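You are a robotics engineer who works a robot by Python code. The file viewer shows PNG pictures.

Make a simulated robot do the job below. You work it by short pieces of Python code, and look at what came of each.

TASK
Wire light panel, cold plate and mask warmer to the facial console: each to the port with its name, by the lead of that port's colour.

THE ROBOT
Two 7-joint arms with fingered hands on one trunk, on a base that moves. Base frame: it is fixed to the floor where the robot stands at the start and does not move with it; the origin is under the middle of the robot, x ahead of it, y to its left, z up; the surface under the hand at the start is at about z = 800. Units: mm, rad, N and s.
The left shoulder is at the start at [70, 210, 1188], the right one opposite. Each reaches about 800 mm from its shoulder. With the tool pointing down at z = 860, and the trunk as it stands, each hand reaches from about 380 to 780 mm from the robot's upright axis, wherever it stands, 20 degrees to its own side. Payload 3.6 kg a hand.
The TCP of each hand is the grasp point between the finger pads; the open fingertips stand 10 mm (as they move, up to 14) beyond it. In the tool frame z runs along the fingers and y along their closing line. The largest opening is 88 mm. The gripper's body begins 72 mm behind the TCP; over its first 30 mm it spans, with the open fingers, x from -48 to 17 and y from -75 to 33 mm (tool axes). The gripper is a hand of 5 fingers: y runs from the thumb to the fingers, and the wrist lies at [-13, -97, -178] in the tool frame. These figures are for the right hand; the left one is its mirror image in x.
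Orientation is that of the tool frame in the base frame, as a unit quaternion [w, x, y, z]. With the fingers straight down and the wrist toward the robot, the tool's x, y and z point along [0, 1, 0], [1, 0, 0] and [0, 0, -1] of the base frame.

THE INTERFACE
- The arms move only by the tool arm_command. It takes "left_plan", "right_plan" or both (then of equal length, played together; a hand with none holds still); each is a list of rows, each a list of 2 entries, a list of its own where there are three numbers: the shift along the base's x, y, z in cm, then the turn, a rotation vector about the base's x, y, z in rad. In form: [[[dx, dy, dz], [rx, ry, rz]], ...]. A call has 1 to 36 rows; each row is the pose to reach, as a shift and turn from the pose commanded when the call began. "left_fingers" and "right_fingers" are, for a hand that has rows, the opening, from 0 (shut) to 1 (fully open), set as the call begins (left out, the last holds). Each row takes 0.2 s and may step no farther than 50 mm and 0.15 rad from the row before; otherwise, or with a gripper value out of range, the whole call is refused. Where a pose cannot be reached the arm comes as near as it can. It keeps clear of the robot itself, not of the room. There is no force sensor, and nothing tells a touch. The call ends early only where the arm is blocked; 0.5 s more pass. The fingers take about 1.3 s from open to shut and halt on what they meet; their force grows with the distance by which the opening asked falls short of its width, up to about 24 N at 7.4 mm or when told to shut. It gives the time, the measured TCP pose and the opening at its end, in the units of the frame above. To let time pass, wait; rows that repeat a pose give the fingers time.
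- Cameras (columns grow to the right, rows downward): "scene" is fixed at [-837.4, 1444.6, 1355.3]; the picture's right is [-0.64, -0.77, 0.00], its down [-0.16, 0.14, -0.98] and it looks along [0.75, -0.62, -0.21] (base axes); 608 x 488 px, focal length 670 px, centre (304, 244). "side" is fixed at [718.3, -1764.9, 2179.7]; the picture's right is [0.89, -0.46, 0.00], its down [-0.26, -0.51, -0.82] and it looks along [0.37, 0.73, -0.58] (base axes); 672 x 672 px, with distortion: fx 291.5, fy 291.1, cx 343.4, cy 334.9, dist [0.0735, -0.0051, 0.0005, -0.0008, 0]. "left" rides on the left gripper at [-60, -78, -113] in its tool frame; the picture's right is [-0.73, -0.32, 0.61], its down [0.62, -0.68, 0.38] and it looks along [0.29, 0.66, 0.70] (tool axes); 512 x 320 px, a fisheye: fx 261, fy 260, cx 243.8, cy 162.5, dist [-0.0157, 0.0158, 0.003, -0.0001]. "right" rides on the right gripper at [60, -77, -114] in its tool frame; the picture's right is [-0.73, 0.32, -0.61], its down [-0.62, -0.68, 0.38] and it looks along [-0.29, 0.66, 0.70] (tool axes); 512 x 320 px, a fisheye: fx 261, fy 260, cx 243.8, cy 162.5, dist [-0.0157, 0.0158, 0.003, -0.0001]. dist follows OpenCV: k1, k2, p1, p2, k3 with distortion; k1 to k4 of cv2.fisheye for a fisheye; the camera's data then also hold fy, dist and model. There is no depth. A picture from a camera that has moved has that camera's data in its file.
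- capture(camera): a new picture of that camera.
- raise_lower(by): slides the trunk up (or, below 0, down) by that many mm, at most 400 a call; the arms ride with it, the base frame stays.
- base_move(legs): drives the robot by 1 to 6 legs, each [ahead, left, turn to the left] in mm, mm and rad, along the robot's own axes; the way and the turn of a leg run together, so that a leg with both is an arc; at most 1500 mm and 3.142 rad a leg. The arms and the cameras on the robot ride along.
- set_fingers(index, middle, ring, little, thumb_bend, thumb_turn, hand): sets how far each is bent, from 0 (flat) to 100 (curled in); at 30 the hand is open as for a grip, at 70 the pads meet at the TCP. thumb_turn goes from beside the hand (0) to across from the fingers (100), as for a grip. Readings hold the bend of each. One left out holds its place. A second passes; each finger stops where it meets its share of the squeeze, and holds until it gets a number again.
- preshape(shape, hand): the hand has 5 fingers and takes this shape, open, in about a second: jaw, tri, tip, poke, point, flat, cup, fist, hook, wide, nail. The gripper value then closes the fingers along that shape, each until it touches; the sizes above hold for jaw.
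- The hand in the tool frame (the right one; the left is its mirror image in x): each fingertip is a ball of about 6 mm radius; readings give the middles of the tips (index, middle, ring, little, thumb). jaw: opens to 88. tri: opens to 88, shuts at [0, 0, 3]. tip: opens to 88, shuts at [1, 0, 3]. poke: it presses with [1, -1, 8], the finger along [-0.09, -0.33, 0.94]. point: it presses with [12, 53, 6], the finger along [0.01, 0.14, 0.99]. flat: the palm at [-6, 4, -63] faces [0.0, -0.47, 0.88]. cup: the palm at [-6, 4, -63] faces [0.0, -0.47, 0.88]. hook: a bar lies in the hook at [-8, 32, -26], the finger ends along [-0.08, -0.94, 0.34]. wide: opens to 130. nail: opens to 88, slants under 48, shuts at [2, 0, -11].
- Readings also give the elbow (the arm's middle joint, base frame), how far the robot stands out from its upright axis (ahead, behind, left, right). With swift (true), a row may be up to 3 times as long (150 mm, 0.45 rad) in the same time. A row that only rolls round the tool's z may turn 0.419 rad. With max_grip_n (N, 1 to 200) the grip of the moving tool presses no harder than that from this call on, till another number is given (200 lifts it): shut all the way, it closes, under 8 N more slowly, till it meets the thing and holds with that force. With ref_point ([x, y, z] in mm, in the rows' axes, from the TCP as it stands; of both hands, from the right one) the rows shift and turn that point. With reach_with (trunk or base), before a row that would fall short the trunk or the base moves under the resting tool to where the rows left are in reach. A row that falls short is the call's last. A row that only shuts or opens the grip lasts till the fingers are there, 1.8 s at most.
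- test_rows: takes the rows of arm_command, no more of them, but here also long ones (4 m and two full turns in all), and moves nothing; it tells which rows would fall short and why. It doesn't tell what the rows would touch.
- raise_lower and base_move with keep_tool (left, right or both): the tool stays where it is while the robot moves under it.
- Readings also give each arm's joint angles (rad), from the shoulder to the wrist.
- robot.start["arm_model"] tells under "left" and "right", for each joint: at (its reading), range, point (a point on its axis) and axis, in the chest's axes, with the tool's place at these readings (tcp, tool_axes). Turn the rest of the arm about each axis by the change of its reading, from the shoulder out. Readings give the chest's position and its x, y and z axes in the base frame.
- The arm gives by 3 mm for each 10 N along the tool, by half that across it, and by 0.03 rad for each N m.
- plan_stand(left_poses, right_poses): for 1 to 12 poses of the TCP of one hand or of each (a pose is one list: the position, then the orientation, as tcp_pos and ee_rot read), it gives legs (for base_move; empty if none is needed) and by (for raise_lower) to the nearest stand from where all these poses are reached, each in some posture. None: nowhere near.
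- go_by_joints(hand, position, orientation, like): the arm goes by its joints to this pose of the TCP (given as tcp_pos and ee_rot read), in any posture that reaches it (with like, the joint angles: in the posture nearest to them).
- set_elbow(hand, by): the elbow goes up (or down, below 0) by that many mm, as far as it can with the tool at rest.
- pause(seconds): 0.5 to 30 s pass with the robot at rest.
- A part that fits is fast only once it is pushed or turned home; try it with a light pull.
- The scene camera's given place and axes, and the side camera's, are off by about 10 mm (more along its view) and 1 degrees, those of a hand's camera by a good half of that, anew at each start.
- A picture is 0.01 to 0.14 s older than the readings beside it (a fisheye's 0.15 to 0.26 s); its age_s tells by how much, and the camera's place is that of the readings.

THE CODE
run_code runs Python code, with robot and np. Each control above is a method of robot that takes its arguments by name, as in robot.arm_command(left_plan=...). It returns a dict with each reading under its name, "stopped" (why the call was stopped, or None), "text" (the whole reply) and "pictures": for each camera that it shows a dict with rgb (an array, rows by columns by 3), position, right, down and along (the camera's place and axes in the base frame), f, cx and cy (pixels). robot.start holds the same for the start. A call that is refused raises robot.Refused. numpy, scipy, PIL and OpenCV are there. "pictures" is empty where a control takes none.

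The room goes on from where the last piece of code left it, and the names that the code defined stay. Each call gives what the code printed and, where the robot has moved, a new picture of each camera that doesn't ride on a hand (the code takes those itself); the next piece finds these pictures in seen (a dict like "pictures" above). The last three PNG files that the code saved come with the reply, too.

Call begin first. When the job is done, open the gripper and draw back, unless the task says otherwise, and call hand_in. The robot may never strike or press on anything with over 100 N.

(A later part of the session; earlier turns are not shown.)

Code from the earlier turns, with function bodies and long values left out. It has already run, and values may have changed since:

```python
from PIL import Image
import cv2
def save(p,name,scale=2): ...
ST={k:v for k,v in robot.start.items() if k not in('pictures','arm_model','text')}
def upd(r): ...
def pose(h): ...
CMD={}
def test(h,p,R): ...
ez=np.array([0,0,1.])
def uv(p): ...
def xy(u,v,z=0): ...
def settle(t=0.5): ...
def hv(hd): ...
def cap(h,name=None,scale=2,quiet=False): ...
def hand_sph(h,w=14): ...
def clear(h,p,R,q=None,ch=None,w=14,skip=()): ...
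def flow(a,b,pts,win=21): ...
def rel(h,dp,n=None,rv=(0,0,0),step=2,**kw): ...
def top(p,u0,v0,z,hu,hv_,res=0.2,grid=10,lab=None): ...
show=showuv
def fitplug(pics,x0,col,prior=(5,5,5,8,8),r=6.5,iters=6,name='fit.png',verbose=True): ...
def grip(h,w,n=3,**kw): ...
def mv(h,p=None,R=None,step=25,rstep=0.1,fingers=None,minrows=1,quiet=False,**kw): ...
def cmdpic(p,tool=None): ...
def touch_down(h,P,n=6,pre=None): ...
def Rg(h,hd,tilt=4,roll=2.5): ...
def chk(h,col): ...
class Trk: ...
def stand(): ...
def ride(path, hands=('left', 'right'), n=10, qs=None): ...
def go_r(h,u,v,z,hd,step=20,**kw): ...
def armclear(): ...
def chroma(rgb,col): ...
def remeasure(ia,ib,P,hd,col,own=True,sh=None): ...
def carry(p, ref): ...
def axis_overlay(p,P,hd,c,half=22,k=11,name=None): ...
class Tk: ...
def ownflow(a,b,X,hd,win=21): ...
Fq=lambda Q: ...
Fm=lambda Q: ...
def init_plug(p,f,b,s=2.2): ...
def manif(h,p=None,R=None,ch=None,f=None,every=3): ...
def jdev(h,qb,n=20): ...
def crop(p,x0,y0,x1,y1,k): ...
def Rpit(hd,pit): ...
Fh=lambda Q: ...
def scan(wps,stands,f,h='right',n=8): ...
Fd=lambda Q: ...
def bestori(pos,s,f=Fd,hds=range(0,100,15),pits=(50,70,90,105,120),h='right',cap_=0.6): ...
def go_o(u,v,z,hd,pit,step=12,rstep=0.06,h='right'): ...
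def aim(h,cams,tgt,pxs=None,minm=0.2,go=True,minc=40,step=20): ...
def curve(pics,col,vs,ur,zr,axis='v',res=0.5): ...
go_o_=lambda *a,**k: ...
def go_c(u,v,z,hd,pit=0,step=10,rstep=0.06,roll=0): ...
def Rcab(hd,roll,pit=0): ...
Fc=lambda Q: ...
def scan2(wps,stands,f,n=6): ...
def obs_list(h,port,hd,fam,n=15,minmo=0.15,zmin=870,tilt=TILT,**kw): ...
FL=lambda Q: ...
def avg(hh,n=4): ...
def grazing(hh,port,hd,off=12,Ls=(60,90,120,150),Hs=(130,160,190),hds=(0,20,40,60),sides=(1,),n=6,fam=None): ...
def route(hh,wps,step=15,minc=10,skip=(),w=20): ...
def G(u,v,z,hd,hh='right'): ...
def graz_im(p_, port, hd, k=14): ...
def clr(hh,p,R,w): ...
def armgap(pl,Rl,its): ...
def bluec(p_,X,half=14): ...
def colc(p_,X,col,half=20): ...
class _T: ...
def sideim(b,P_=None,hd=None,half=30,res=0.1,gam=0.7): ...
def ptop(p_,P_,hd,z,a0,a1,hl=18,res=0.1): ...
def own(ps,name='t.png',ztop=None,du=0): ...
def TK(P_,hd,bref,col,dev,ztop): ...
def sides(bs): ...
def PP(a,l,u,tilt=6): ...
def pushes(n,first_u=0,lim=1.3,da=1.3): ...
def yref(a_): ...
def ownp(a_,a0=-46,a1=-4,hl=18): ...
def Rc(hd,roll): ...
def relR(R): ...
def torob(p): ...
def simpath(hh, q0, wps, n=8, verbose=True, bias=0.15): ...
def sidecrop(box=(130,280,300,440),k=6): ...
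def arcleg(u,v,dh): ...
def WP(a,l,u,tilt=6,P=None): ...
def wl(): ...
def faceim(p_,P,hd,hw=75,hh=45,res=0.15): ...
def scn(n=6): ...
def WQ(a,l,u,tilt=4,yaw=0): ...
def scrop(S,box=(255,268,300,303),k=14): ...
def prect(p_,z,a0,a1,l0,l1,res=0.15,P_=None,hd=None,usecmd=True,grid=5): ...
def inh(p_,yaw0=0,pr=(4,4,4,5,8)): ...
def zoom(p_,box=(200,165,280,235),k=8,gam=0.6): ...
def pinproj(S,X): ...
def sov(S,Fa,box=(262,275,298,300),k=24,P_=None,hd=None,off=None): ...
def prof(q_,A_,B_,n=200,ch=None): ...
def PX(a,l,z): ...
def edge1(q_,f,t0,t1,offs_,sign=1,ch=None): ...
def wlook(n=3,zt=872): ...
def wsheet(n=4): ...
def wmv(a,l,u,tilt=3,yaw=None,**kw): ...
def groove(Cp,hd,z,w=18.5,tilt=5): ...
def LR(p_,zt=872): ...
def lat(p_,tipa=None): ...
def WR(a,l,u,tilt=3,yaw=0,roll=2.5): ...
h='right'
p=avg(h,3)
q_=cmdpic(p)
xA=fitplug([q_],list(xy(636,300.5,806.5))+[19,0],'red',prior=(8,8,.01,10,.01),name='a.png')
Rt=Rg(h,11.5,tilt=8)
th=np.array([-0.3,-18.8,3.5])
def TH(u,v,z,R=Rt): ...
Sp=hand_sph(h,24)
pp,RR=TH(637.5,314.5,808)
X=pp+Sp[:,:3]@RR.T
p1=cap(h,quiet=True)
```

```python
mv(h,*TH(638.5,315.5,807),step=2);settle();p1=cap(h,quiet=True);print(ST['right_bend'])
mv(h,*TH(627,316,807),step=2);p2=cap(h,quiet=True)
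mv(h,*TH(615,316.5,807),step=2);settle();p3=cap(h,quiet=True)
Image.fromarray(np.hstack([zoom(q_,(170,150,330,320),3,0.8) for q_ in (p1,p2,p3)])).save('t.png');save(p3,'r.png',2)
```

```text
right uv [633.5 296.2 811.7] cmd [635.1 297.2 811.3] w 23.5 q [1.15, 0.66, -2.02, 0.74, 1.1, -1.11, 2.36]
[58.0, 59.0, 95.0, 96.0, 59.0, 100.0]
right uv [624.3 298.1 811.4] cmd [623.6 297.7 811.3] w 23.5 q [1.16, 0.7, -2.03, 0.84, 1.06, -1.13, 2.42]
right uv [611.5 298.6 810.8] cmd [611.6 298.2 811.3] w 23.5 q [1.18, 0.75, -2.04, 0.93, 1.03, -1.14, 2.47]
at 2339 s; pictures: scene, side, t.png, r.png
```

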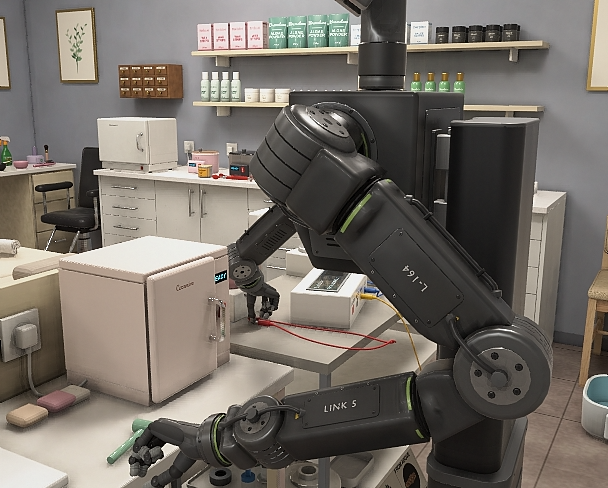

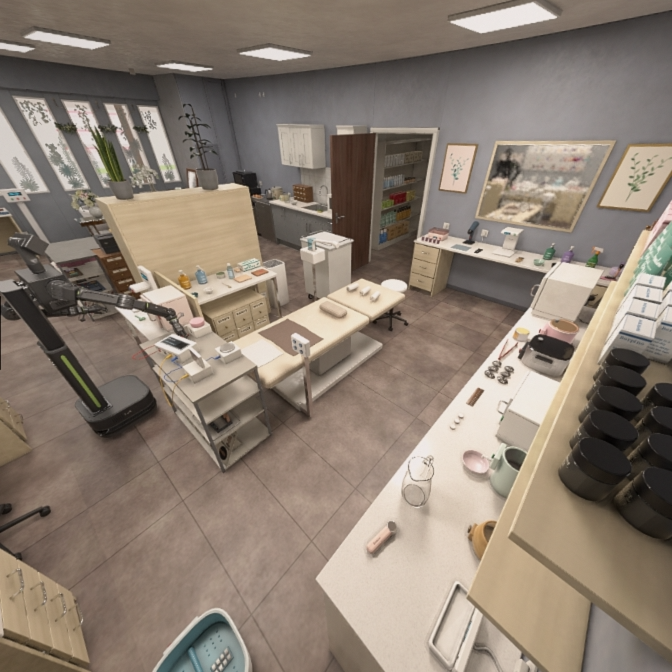

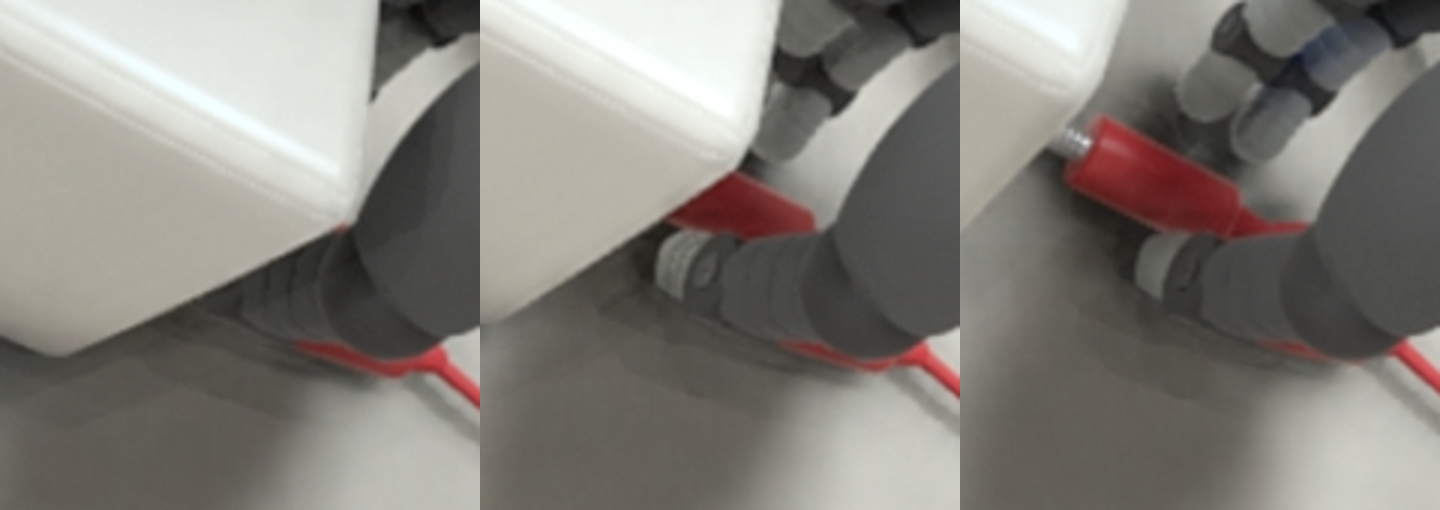

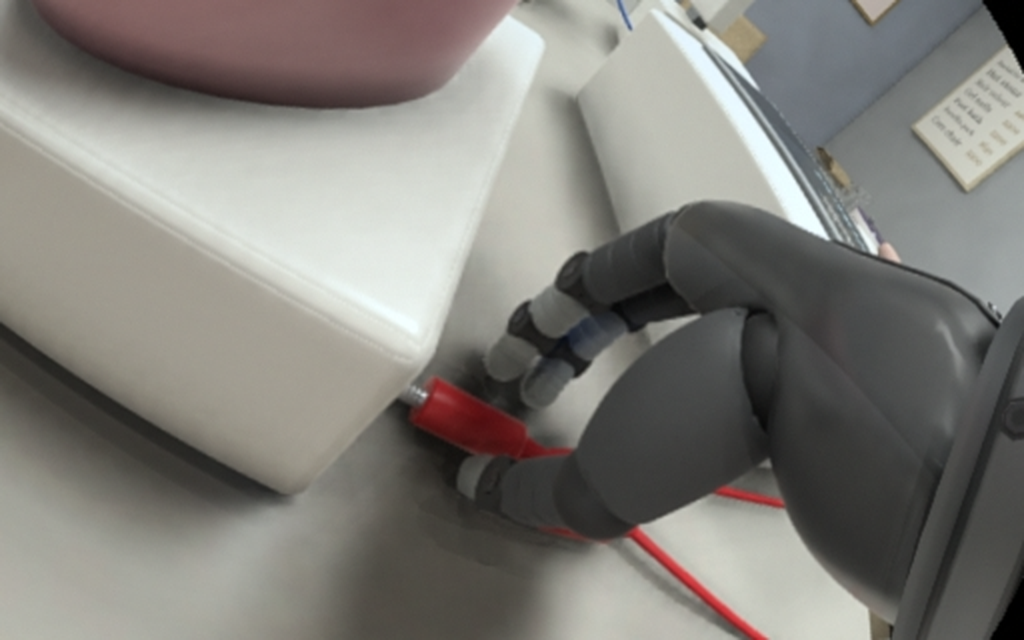

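```python
mv(h,xy(616,298,813),Rt,step=2,quiet=True)
mv(h,xy(612,299,836),Rg(h,17,tilt=4),step=4);settle()
p=avg(h,2);p['cmd']=CMD[h];q_=cmdpic(p)
xA=fitplug([q_],xA,'red',prior=(8,8,.01,10,.01),name='a.png')
Image.fromarray(top(q_,600,305,806.5,55,45,res=0.13)).save('t.png');save(p,'r.png',2)
```

```text
right uv [612.  299.8 834.8] cmd [612. 299. 836.] w 23.5 q [1.24, 0.81, -2.04, 1.03, 1.02, -1.19, 2.36]
plug F uv [635.1 301.  806.5] yaw 18.4 pitch 0.0 r 6.74 n [33] rms 0.18
at 2342 s; pictures: scene, side, a.png, t.png, r.png
```

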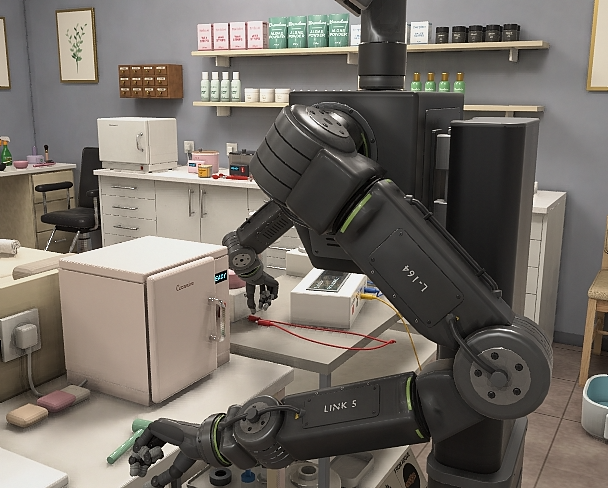

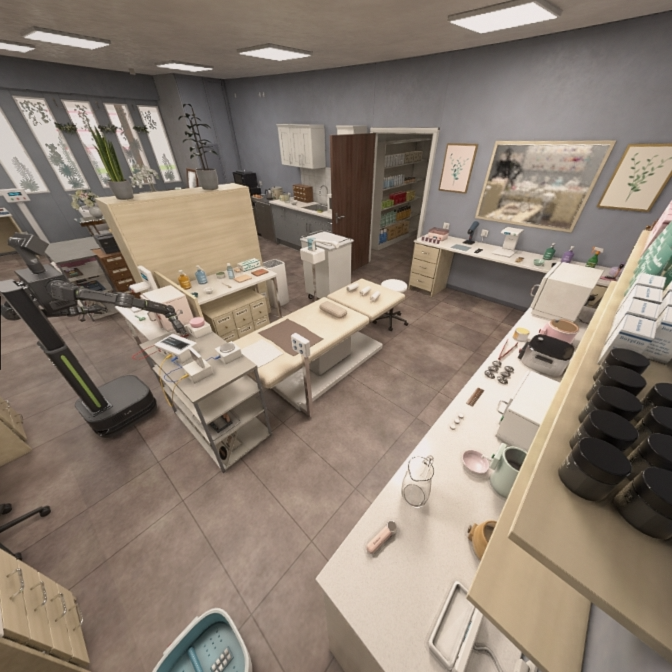

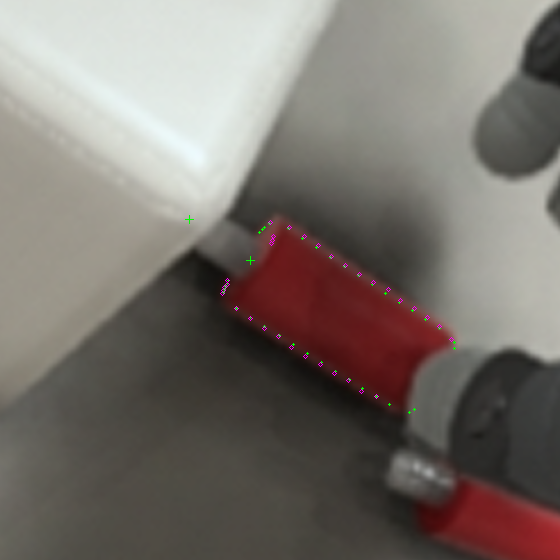

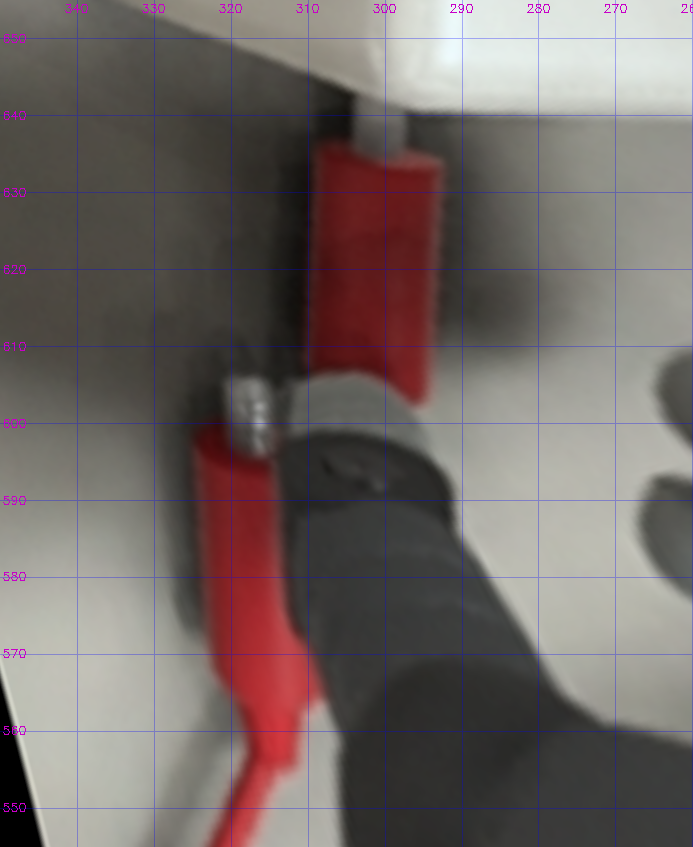

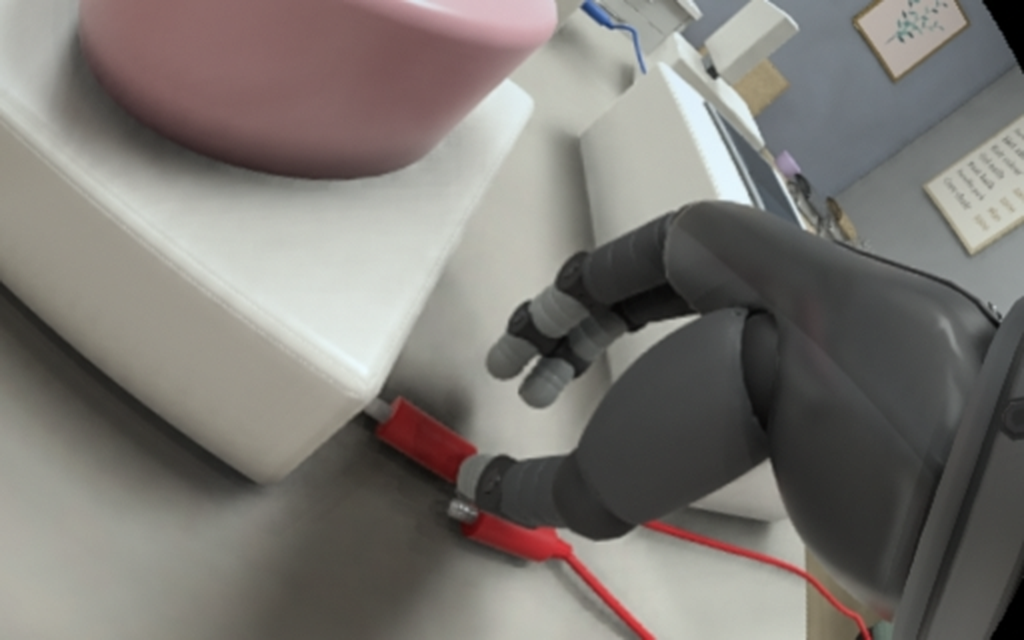

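```python
print(clear(h,xy(584,316,818),Rg(h,25,tilt=4),w=12,skip=('table',)))
gR=Rg(h,xA[3],tilt=4);gp=xA[:3]-hv(xA[3])*17;gp[2]=812
mv(h,gp+ez*8,gR,step=3,quiet=True);mv(h,gp,gR,step=2);settle()
touch_down(h,xy(640,330,800),n=3)
p=avg(h,2);p['cmd']=CMD[h];p['st']=dict(ST);q_=cmdpic(p)
x_=fitplug([q_],xA,'red',prior=(8,8,.01,10,.01),name='a.png');print('F in tool',CMD[h][1].T@(x_[:3]-CMD[h][0]));show(h)
Image.fromarray(zoom(p,(180,150,320,290),6,0.8)).save('t.png')
```

```text
[(7.0, 'console', 23), (34.0, 'cabinet', 34), (50.0, 'warm', 4)]
right uv [617.1 301.2 812.5] cmd [618.1 301.9 812. ] w 23.5 q [1.19, 0.74, -2.06, 0.91, 1.05, -1.11, 2.33]
 cmd z 811.0 read 810.4 moved 1.38 (1.58, 0.23)
 cmd z 810.0 read 810.4 moved 0.23 (-0.22, -0.81)
plug F uv [635.6 301.6 806.5] yaw 19.5 pitch 0.0 r 6.64 n [33] rms 0.29
F in tool [17.2 -0.7  4.7]
right uv [618.3 302.1 810.4] cmd [618.1 301.9 810. ] w 23.5 q [1.18, 0.73, -2.05, 0.9, 1.05, -1.1, 2.33]
at 2347 s; pictures: scene, side, a.png, t.png
```

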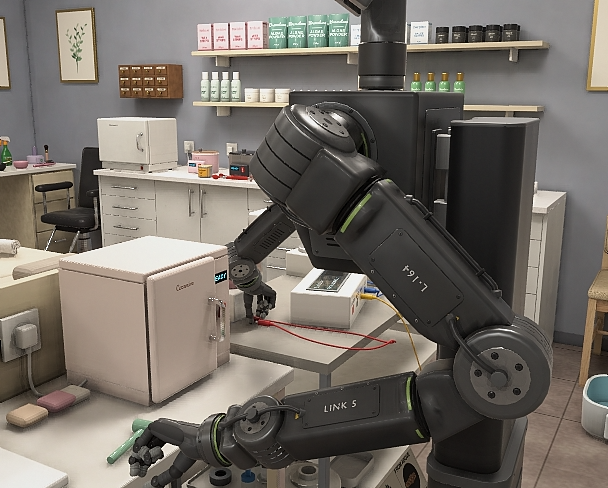

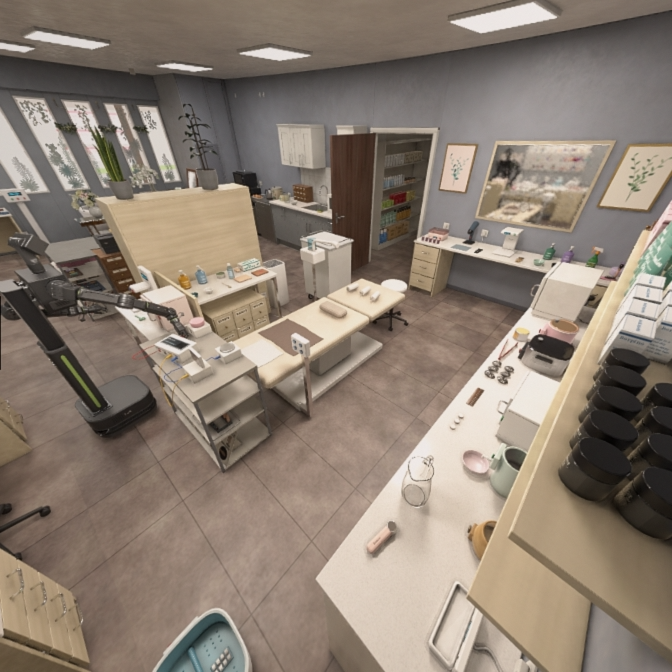

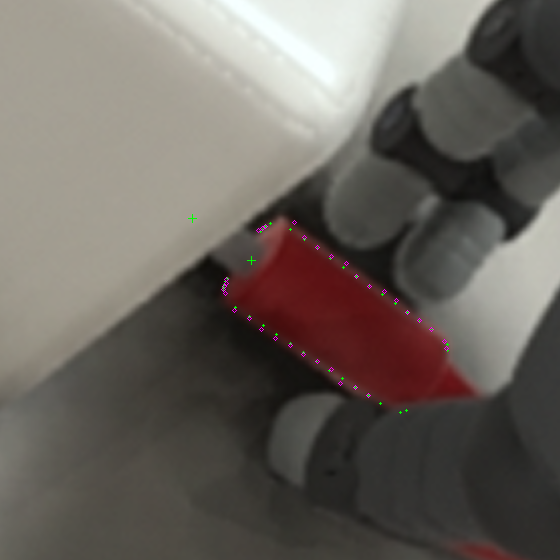

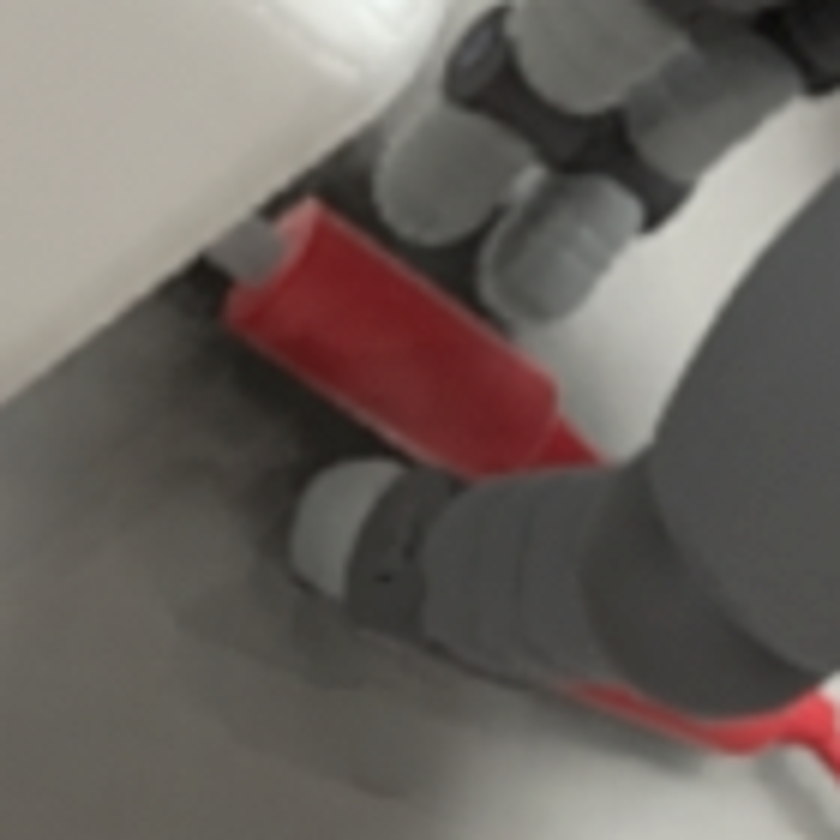

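```python
rel(h,-ez*1.0,n=1)
grip(h,0,n=8,max_grip_n=8)
pa=cap(h,quiet=True);inh(pa)
rel(h,ez*4,n=2)
mv(h,xy(604,304,831),Rg(h,22,tilt=4),step=5)
pb=cap(h,quiet=True);inh(pb)
Image.fromarray(np.hstack([zoom(q_,(180,150,330,310),4,0.8) for q_ in (pa,pb)])).save('t.png')
Image.fromarray(top(cmdpic(pb),590,315,806.5,45,35,res=0.12)).save('a.png')
```

```text
grip 7.2 [67.0, 68.0, 100.0, 100.0, 64.0, 100.0] [6.9, 7.1, 4.3] [-7.2, 8.3, 2.5] [0.5, -14.1, 2.7]
F [16.3 -4.   3.6] y0 -3.2 dir [0.991, -0.118, -0.055] finger yaw -4.9 w 7.2
   F (ahead,left,up) [-18.2  30.3 -33.7] tip [ -8.3  31.4 -32.5] yaw err 6.0 pitch 6.8
right uv [603.5 304.1 831. ] cmd [604. 304. 831.] w 6.9 q [1.26, 0.85, -2.08, 1.13, 0.96, -1.15, 2.37]
F [15.2 -2.9  5.7] y0 -3.1 dir [0.993, -0.113, -0.04] finger yaw -6.1 w 6.9
   F (ahead,left,up) [-33.5  31.7 -13.8] tip [-23.7  33.3 -12.7] yaw err 9.2 pitch 6.0
at 2353 s; pictures: scene, side, fit.png, t.png, a.png
```

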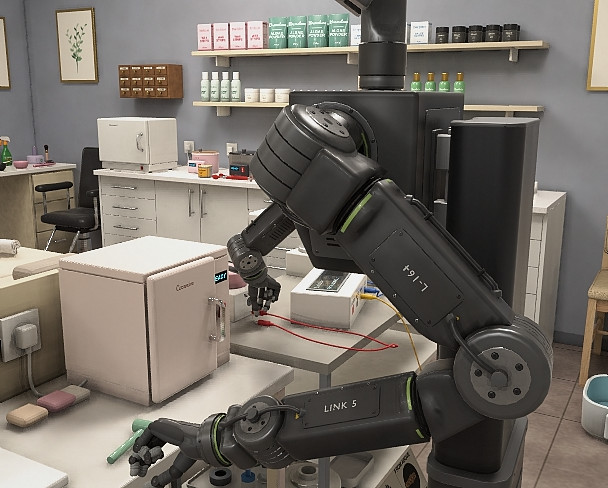

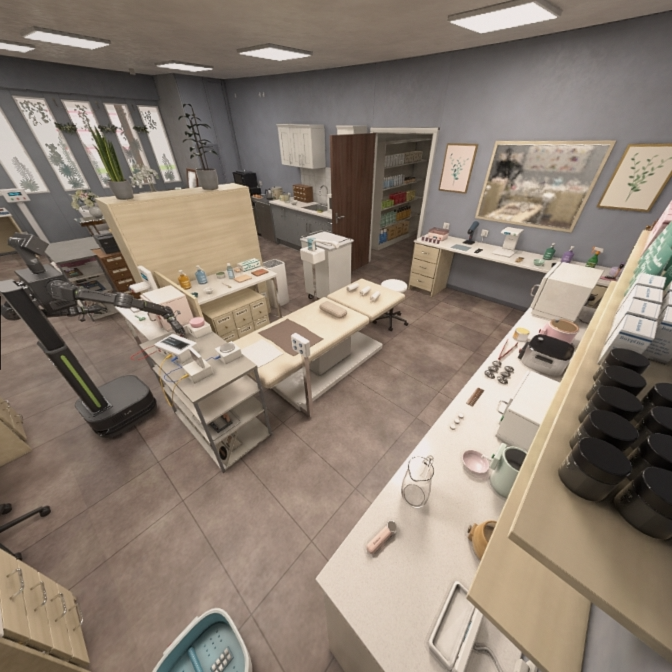

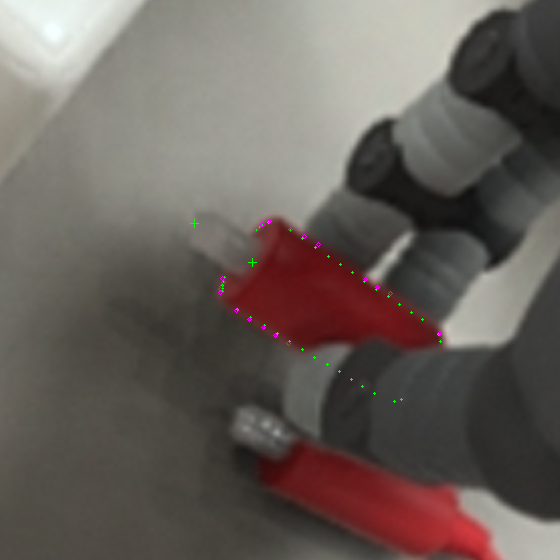

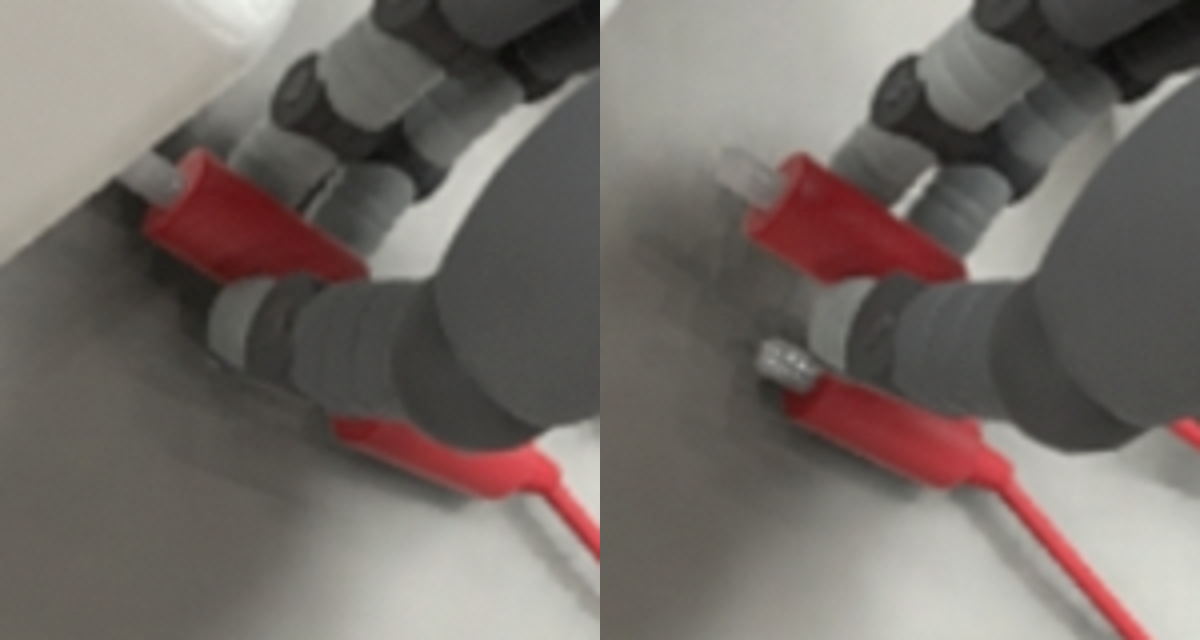

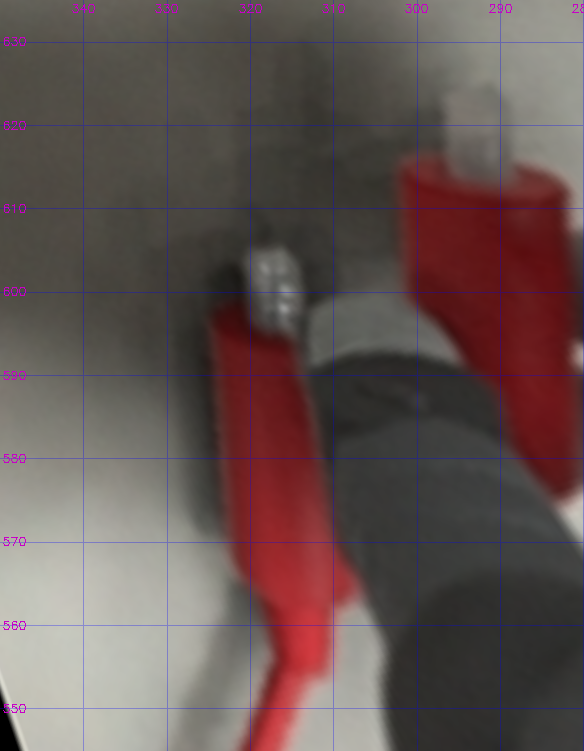

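```python
Rd=Rg(h,20.5,tilt=4)
mv(h,xy(585,313.5,829),Rd,step=5,quiet=True)
mv(h,xy(585,313.5,824),Rd,step=2.5,quiet=True)
L=[cap(h,quiet=True)];print(ST['right_fingertips'],uv(pose(h)[0]))
def trk(a,b):return flow(a,b,[(229,190),(219,203)],9)
for i in range(3):
    rel(h,-ez*1.3,n=1,max_grip_n=5);L.append(cap(h,quiet=True));print(uv(CMD[h][0]),uv(pose(h)[0]),ST['right_width'],ST['right_bend'],trk(L[0],L[-1]))
Image.fromarray(np.hstack([zoom(q_,(195,165,295,265),3,0.8) for q_ in L])).resize((1600,400),Image.BICUBIC).save('t.png')
```

```text
[[7.8, 7.6, 4.3], [-7.2, 8.6, 3.9], [-21.2, -4.7, -55.0], [-30.8, -5.0, -59.6], [0.5, -14.1, 2.7]] [582.3 313.9 826.1]
[585.  313.5 822.7] [585.1 313.5 823.8] 6.7 [67.0, 68.0, 100.0, 100.0, 64.0, 100.0] [(0.82, 0.04), (1.18, -0.16)]
[585.  313.5 821.4] [585.  313.3 823.6] 7.1 [67.0, 68.0, 100.0, 100.0, 64.0, 100.0] [(0.99, -0.8), (1.12, -0.73)]
[585.  313.5 820.1] [584.8 313.5 823.4] 7.2 [67.0, 68.0, 100.0, 100.0, 64.0, 100.0] [(1.28, -0.44), (1.34, -0.8)]
at 2357 s; pictures: scene, side, t.png
```

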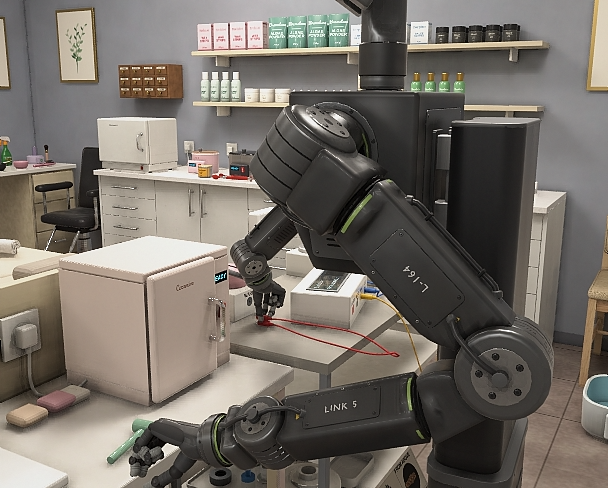

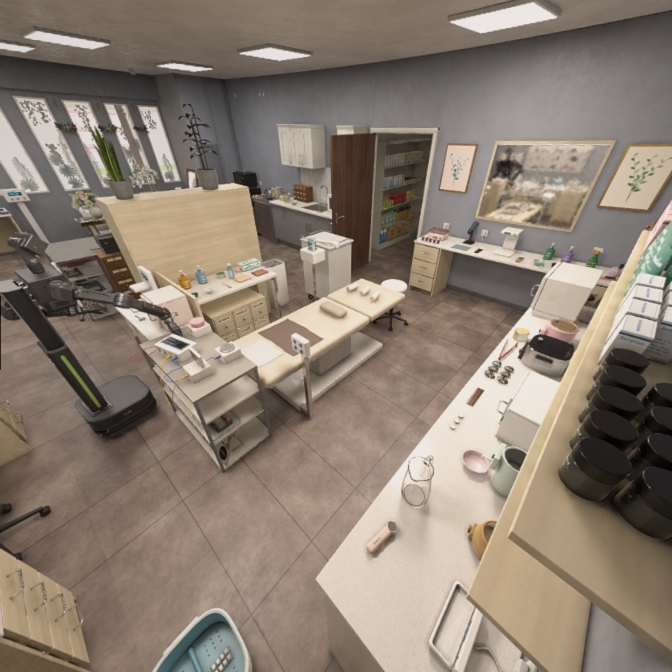

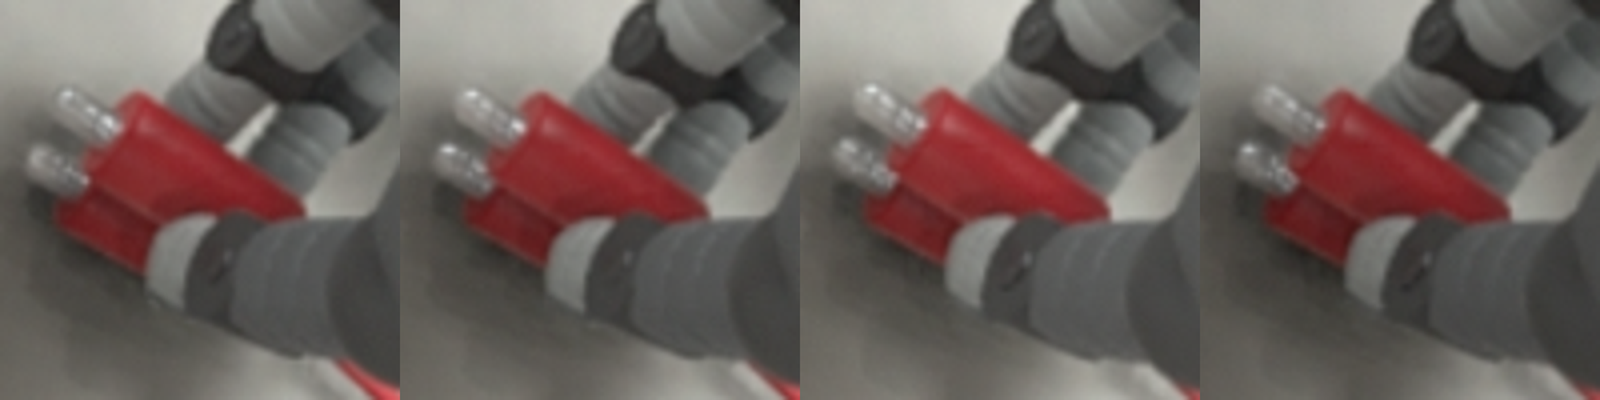

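```python
for i,(dz,f_) in enumerate([(0,3),(1.0,3),(1.0,3)]):
    rel(h,-ez*dz,n=2,max_grip_n=f_);L.append(cap(h,quiet=True));print(uv(CMD[h][0]),uv(pose(h)[0]),ST['right_width'],ST['right_bend'],trk(L[0],L[-1]),np.array(ST['right_fingertips'])[[0,1,4]].tolist())
Image.fromarray(np.hstack([zoom(q_,(195,165,295,265),4,0.8) for q_ in L[-4:]])).save('t.png')
```

```text
[585.  313.5 820.1] [583.5 313.8 823.5] 7.6 [66.0, 68.0, 100.0, 100.0, 63.0, 100.0] [(1.3, -0.85), (1.41, -1.1)] [[7.8, 7.6, 4.3], [-7.4, 8.3, 3.3], [1.5, -13.7, 2.4]]
[585.  313.5 819.1] [582.5 313.1 819.1] 5.6 [69.0, 69.0, 99.0, 100.0, 66.0, 100.0] [(3.57, -3.17), (4.36, -2.87)] [[6.9, 5.6, 3.6], [-6.7, 7.1, 3.0], [1.4, -10.4, 2.1]]
[585.  313.5 818.1] [582.4 313.6 819.3] 3.5 [70.0, 70.0, 99.0, 100.0, 66.0, 100.0] [None, None] [[8.3, 5.3, 2.7], [-6.8, 5.8, 2.9], [0.1, -9.0, 2.5]]
at 2360 s; pictures: scene, side, t.png
```

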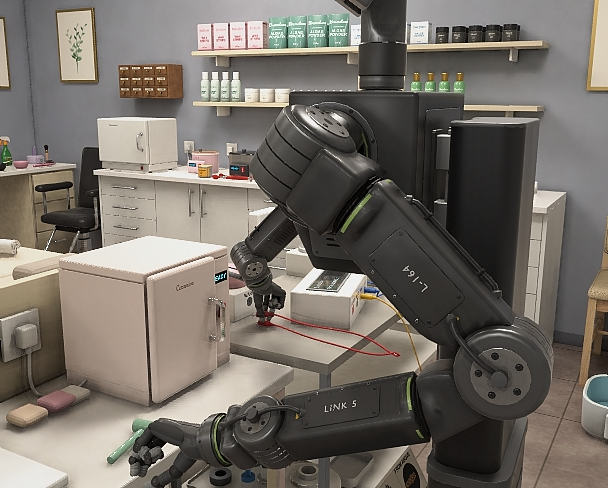

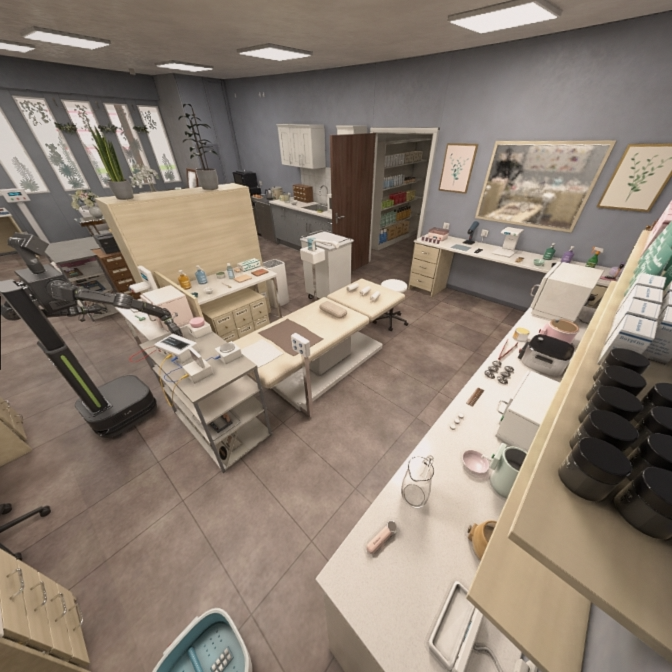

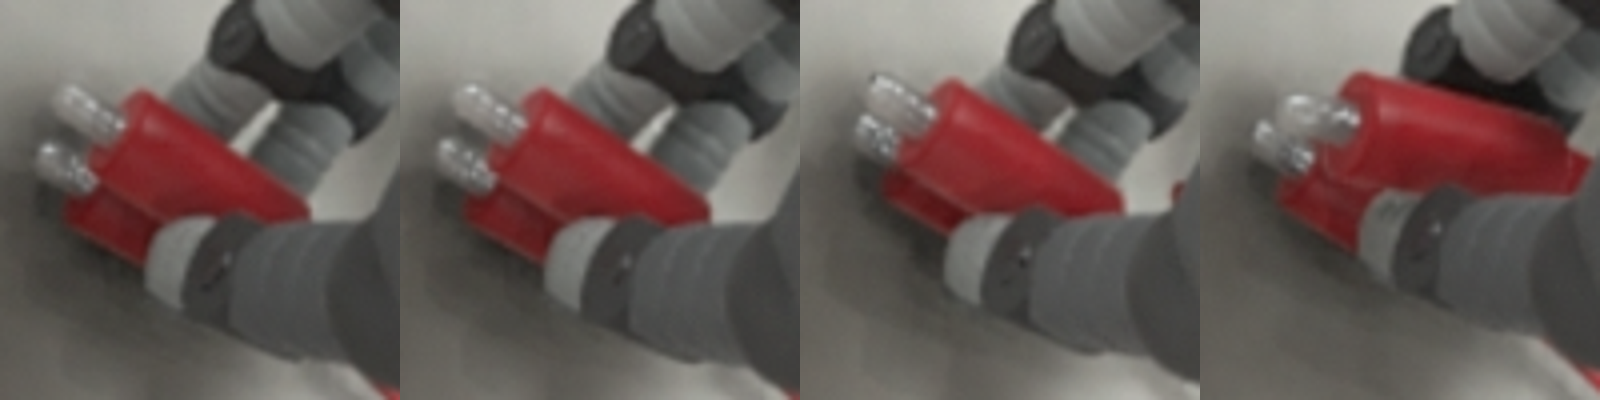

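```python
p=avg(h,3);p['cmd']=CMD[h];p['st']=dict(ST)
upd(robot.capture(camera='scene')) if False else None
Image.fromarray(zoom(p,(190,150,330,280),7,0.8)).save('t.png');save(p,'r.png',2)
S=scn(4);Image.fromarray(scrop(S,(245,290,300,335),16)).save('s.png')
print(p['st']['right_fingertips'],p['st']['right_bend'])
```

```text
[[8.3, 5.3, 2.7], [-6.8, 5.8, 2.9], [-20.6, -4.6, -51.2], [-30.9, -6.5, -55.2], [0.1, -9.0, 2.5]] [70.0, 70.0, 99.0, 100.0, 66.0, 100.0]
at 2360 s; pictures: t.png, r.png, s.png
```

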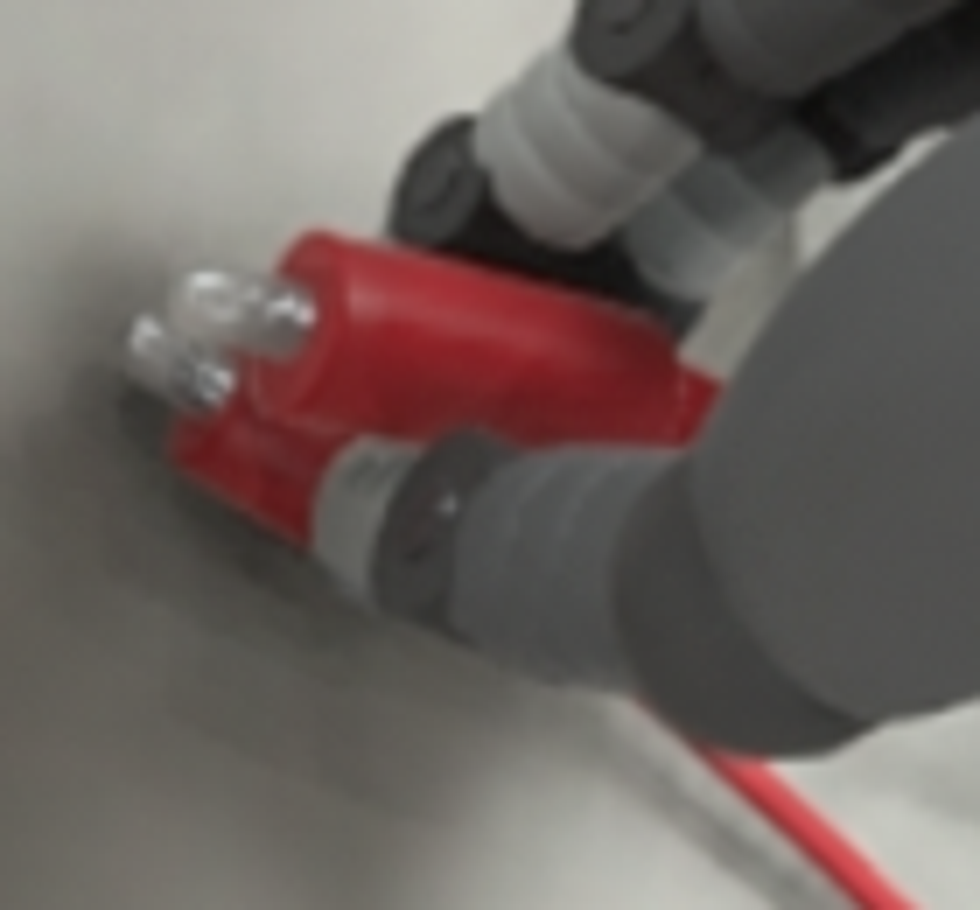

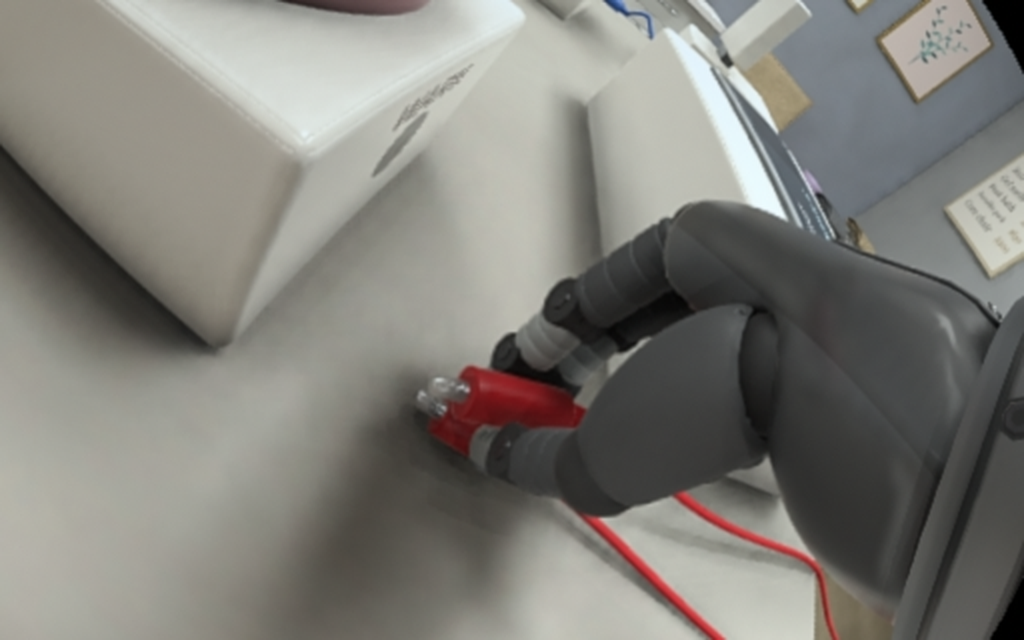

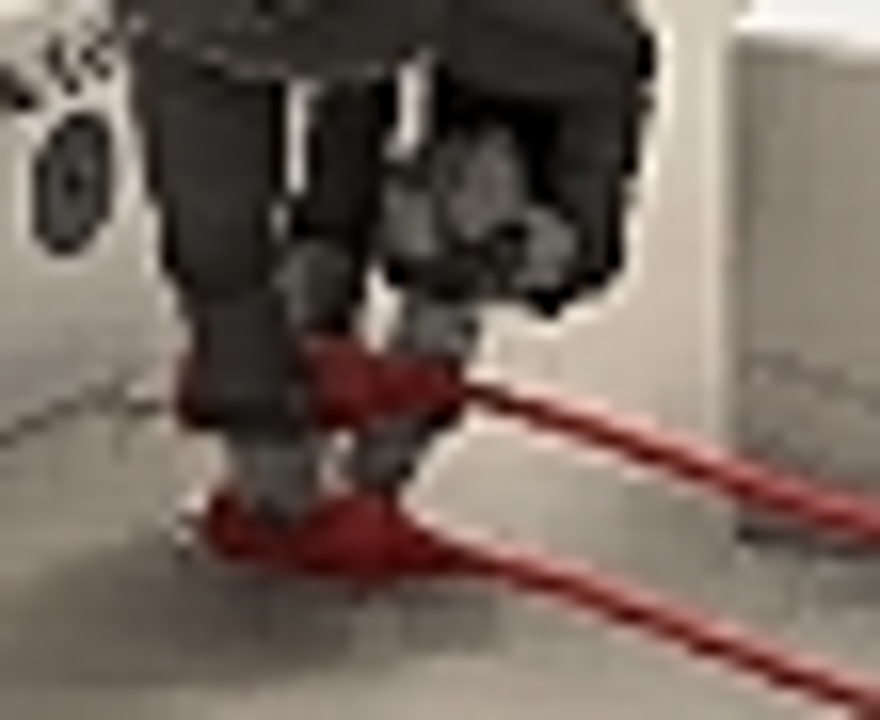

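```python
print(uv(p['tool'][0]))
Image.fromarray(np.hstack([top(p,590,315,806.5,30,25,res=0.08,grid=5),top(cmdpic(p,p['tool']),590,315,806.5,30,25,res=0.08,grid=5)])).save('t.png')
print(clear(h,xy(585,316,821),Rg(h,25,tilt=4),w=14,skip=('table',)))
```

```text
[582.4 313.6 819.3]
[(8.0, 'console', 23), (34.0, 'cabinet', 34), (49.0, 'warm', 4)]
at 2360 s; pictures: t.png
```

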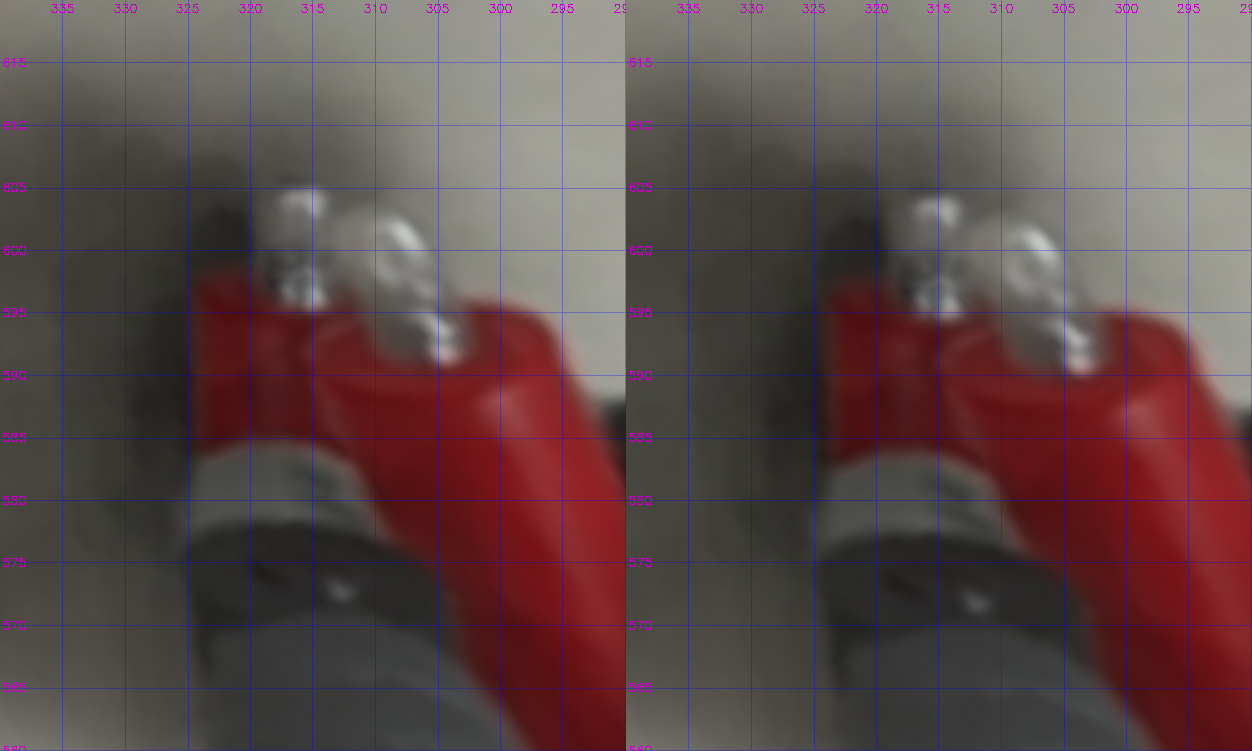

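```python
mv(h,xy(585,315.3,822.3),Rg(h,22.5,tilt=4),step=1.5);L=[cap(h,quiet=True)]
grip(h,9.5,n=2);L.append(cap(h,quiet=True));show(h)
Image.fromarray(np.hstack([zoom(q_,(195,160,305,270),6,0.8) for q_ in L])).save('t.png')
```

```text
right uv [584.6 315.9 823.2] cmd [585.  315.3 822.3] w 2.9 q [1.26, 0.87, -2.12, 1.24, 0.92, -1.17, 2.46]
grip 7.6 [67.0, 70.0, 99.0, 100.0, 64.0, 100.0] [8.7, 6.6, 3.5] [-7.2, 6.6, 2.1] [0.3, -11.2, 2.3]
right uv [584.2 315.5 823.1] cmd [585.  315.3 822.3] w 7.6 q [1.26, 0.87, -2.12, 1.24, 0.92, -1.16, 2.46]
at 2362 s; pictures: scene, side, t.png
```

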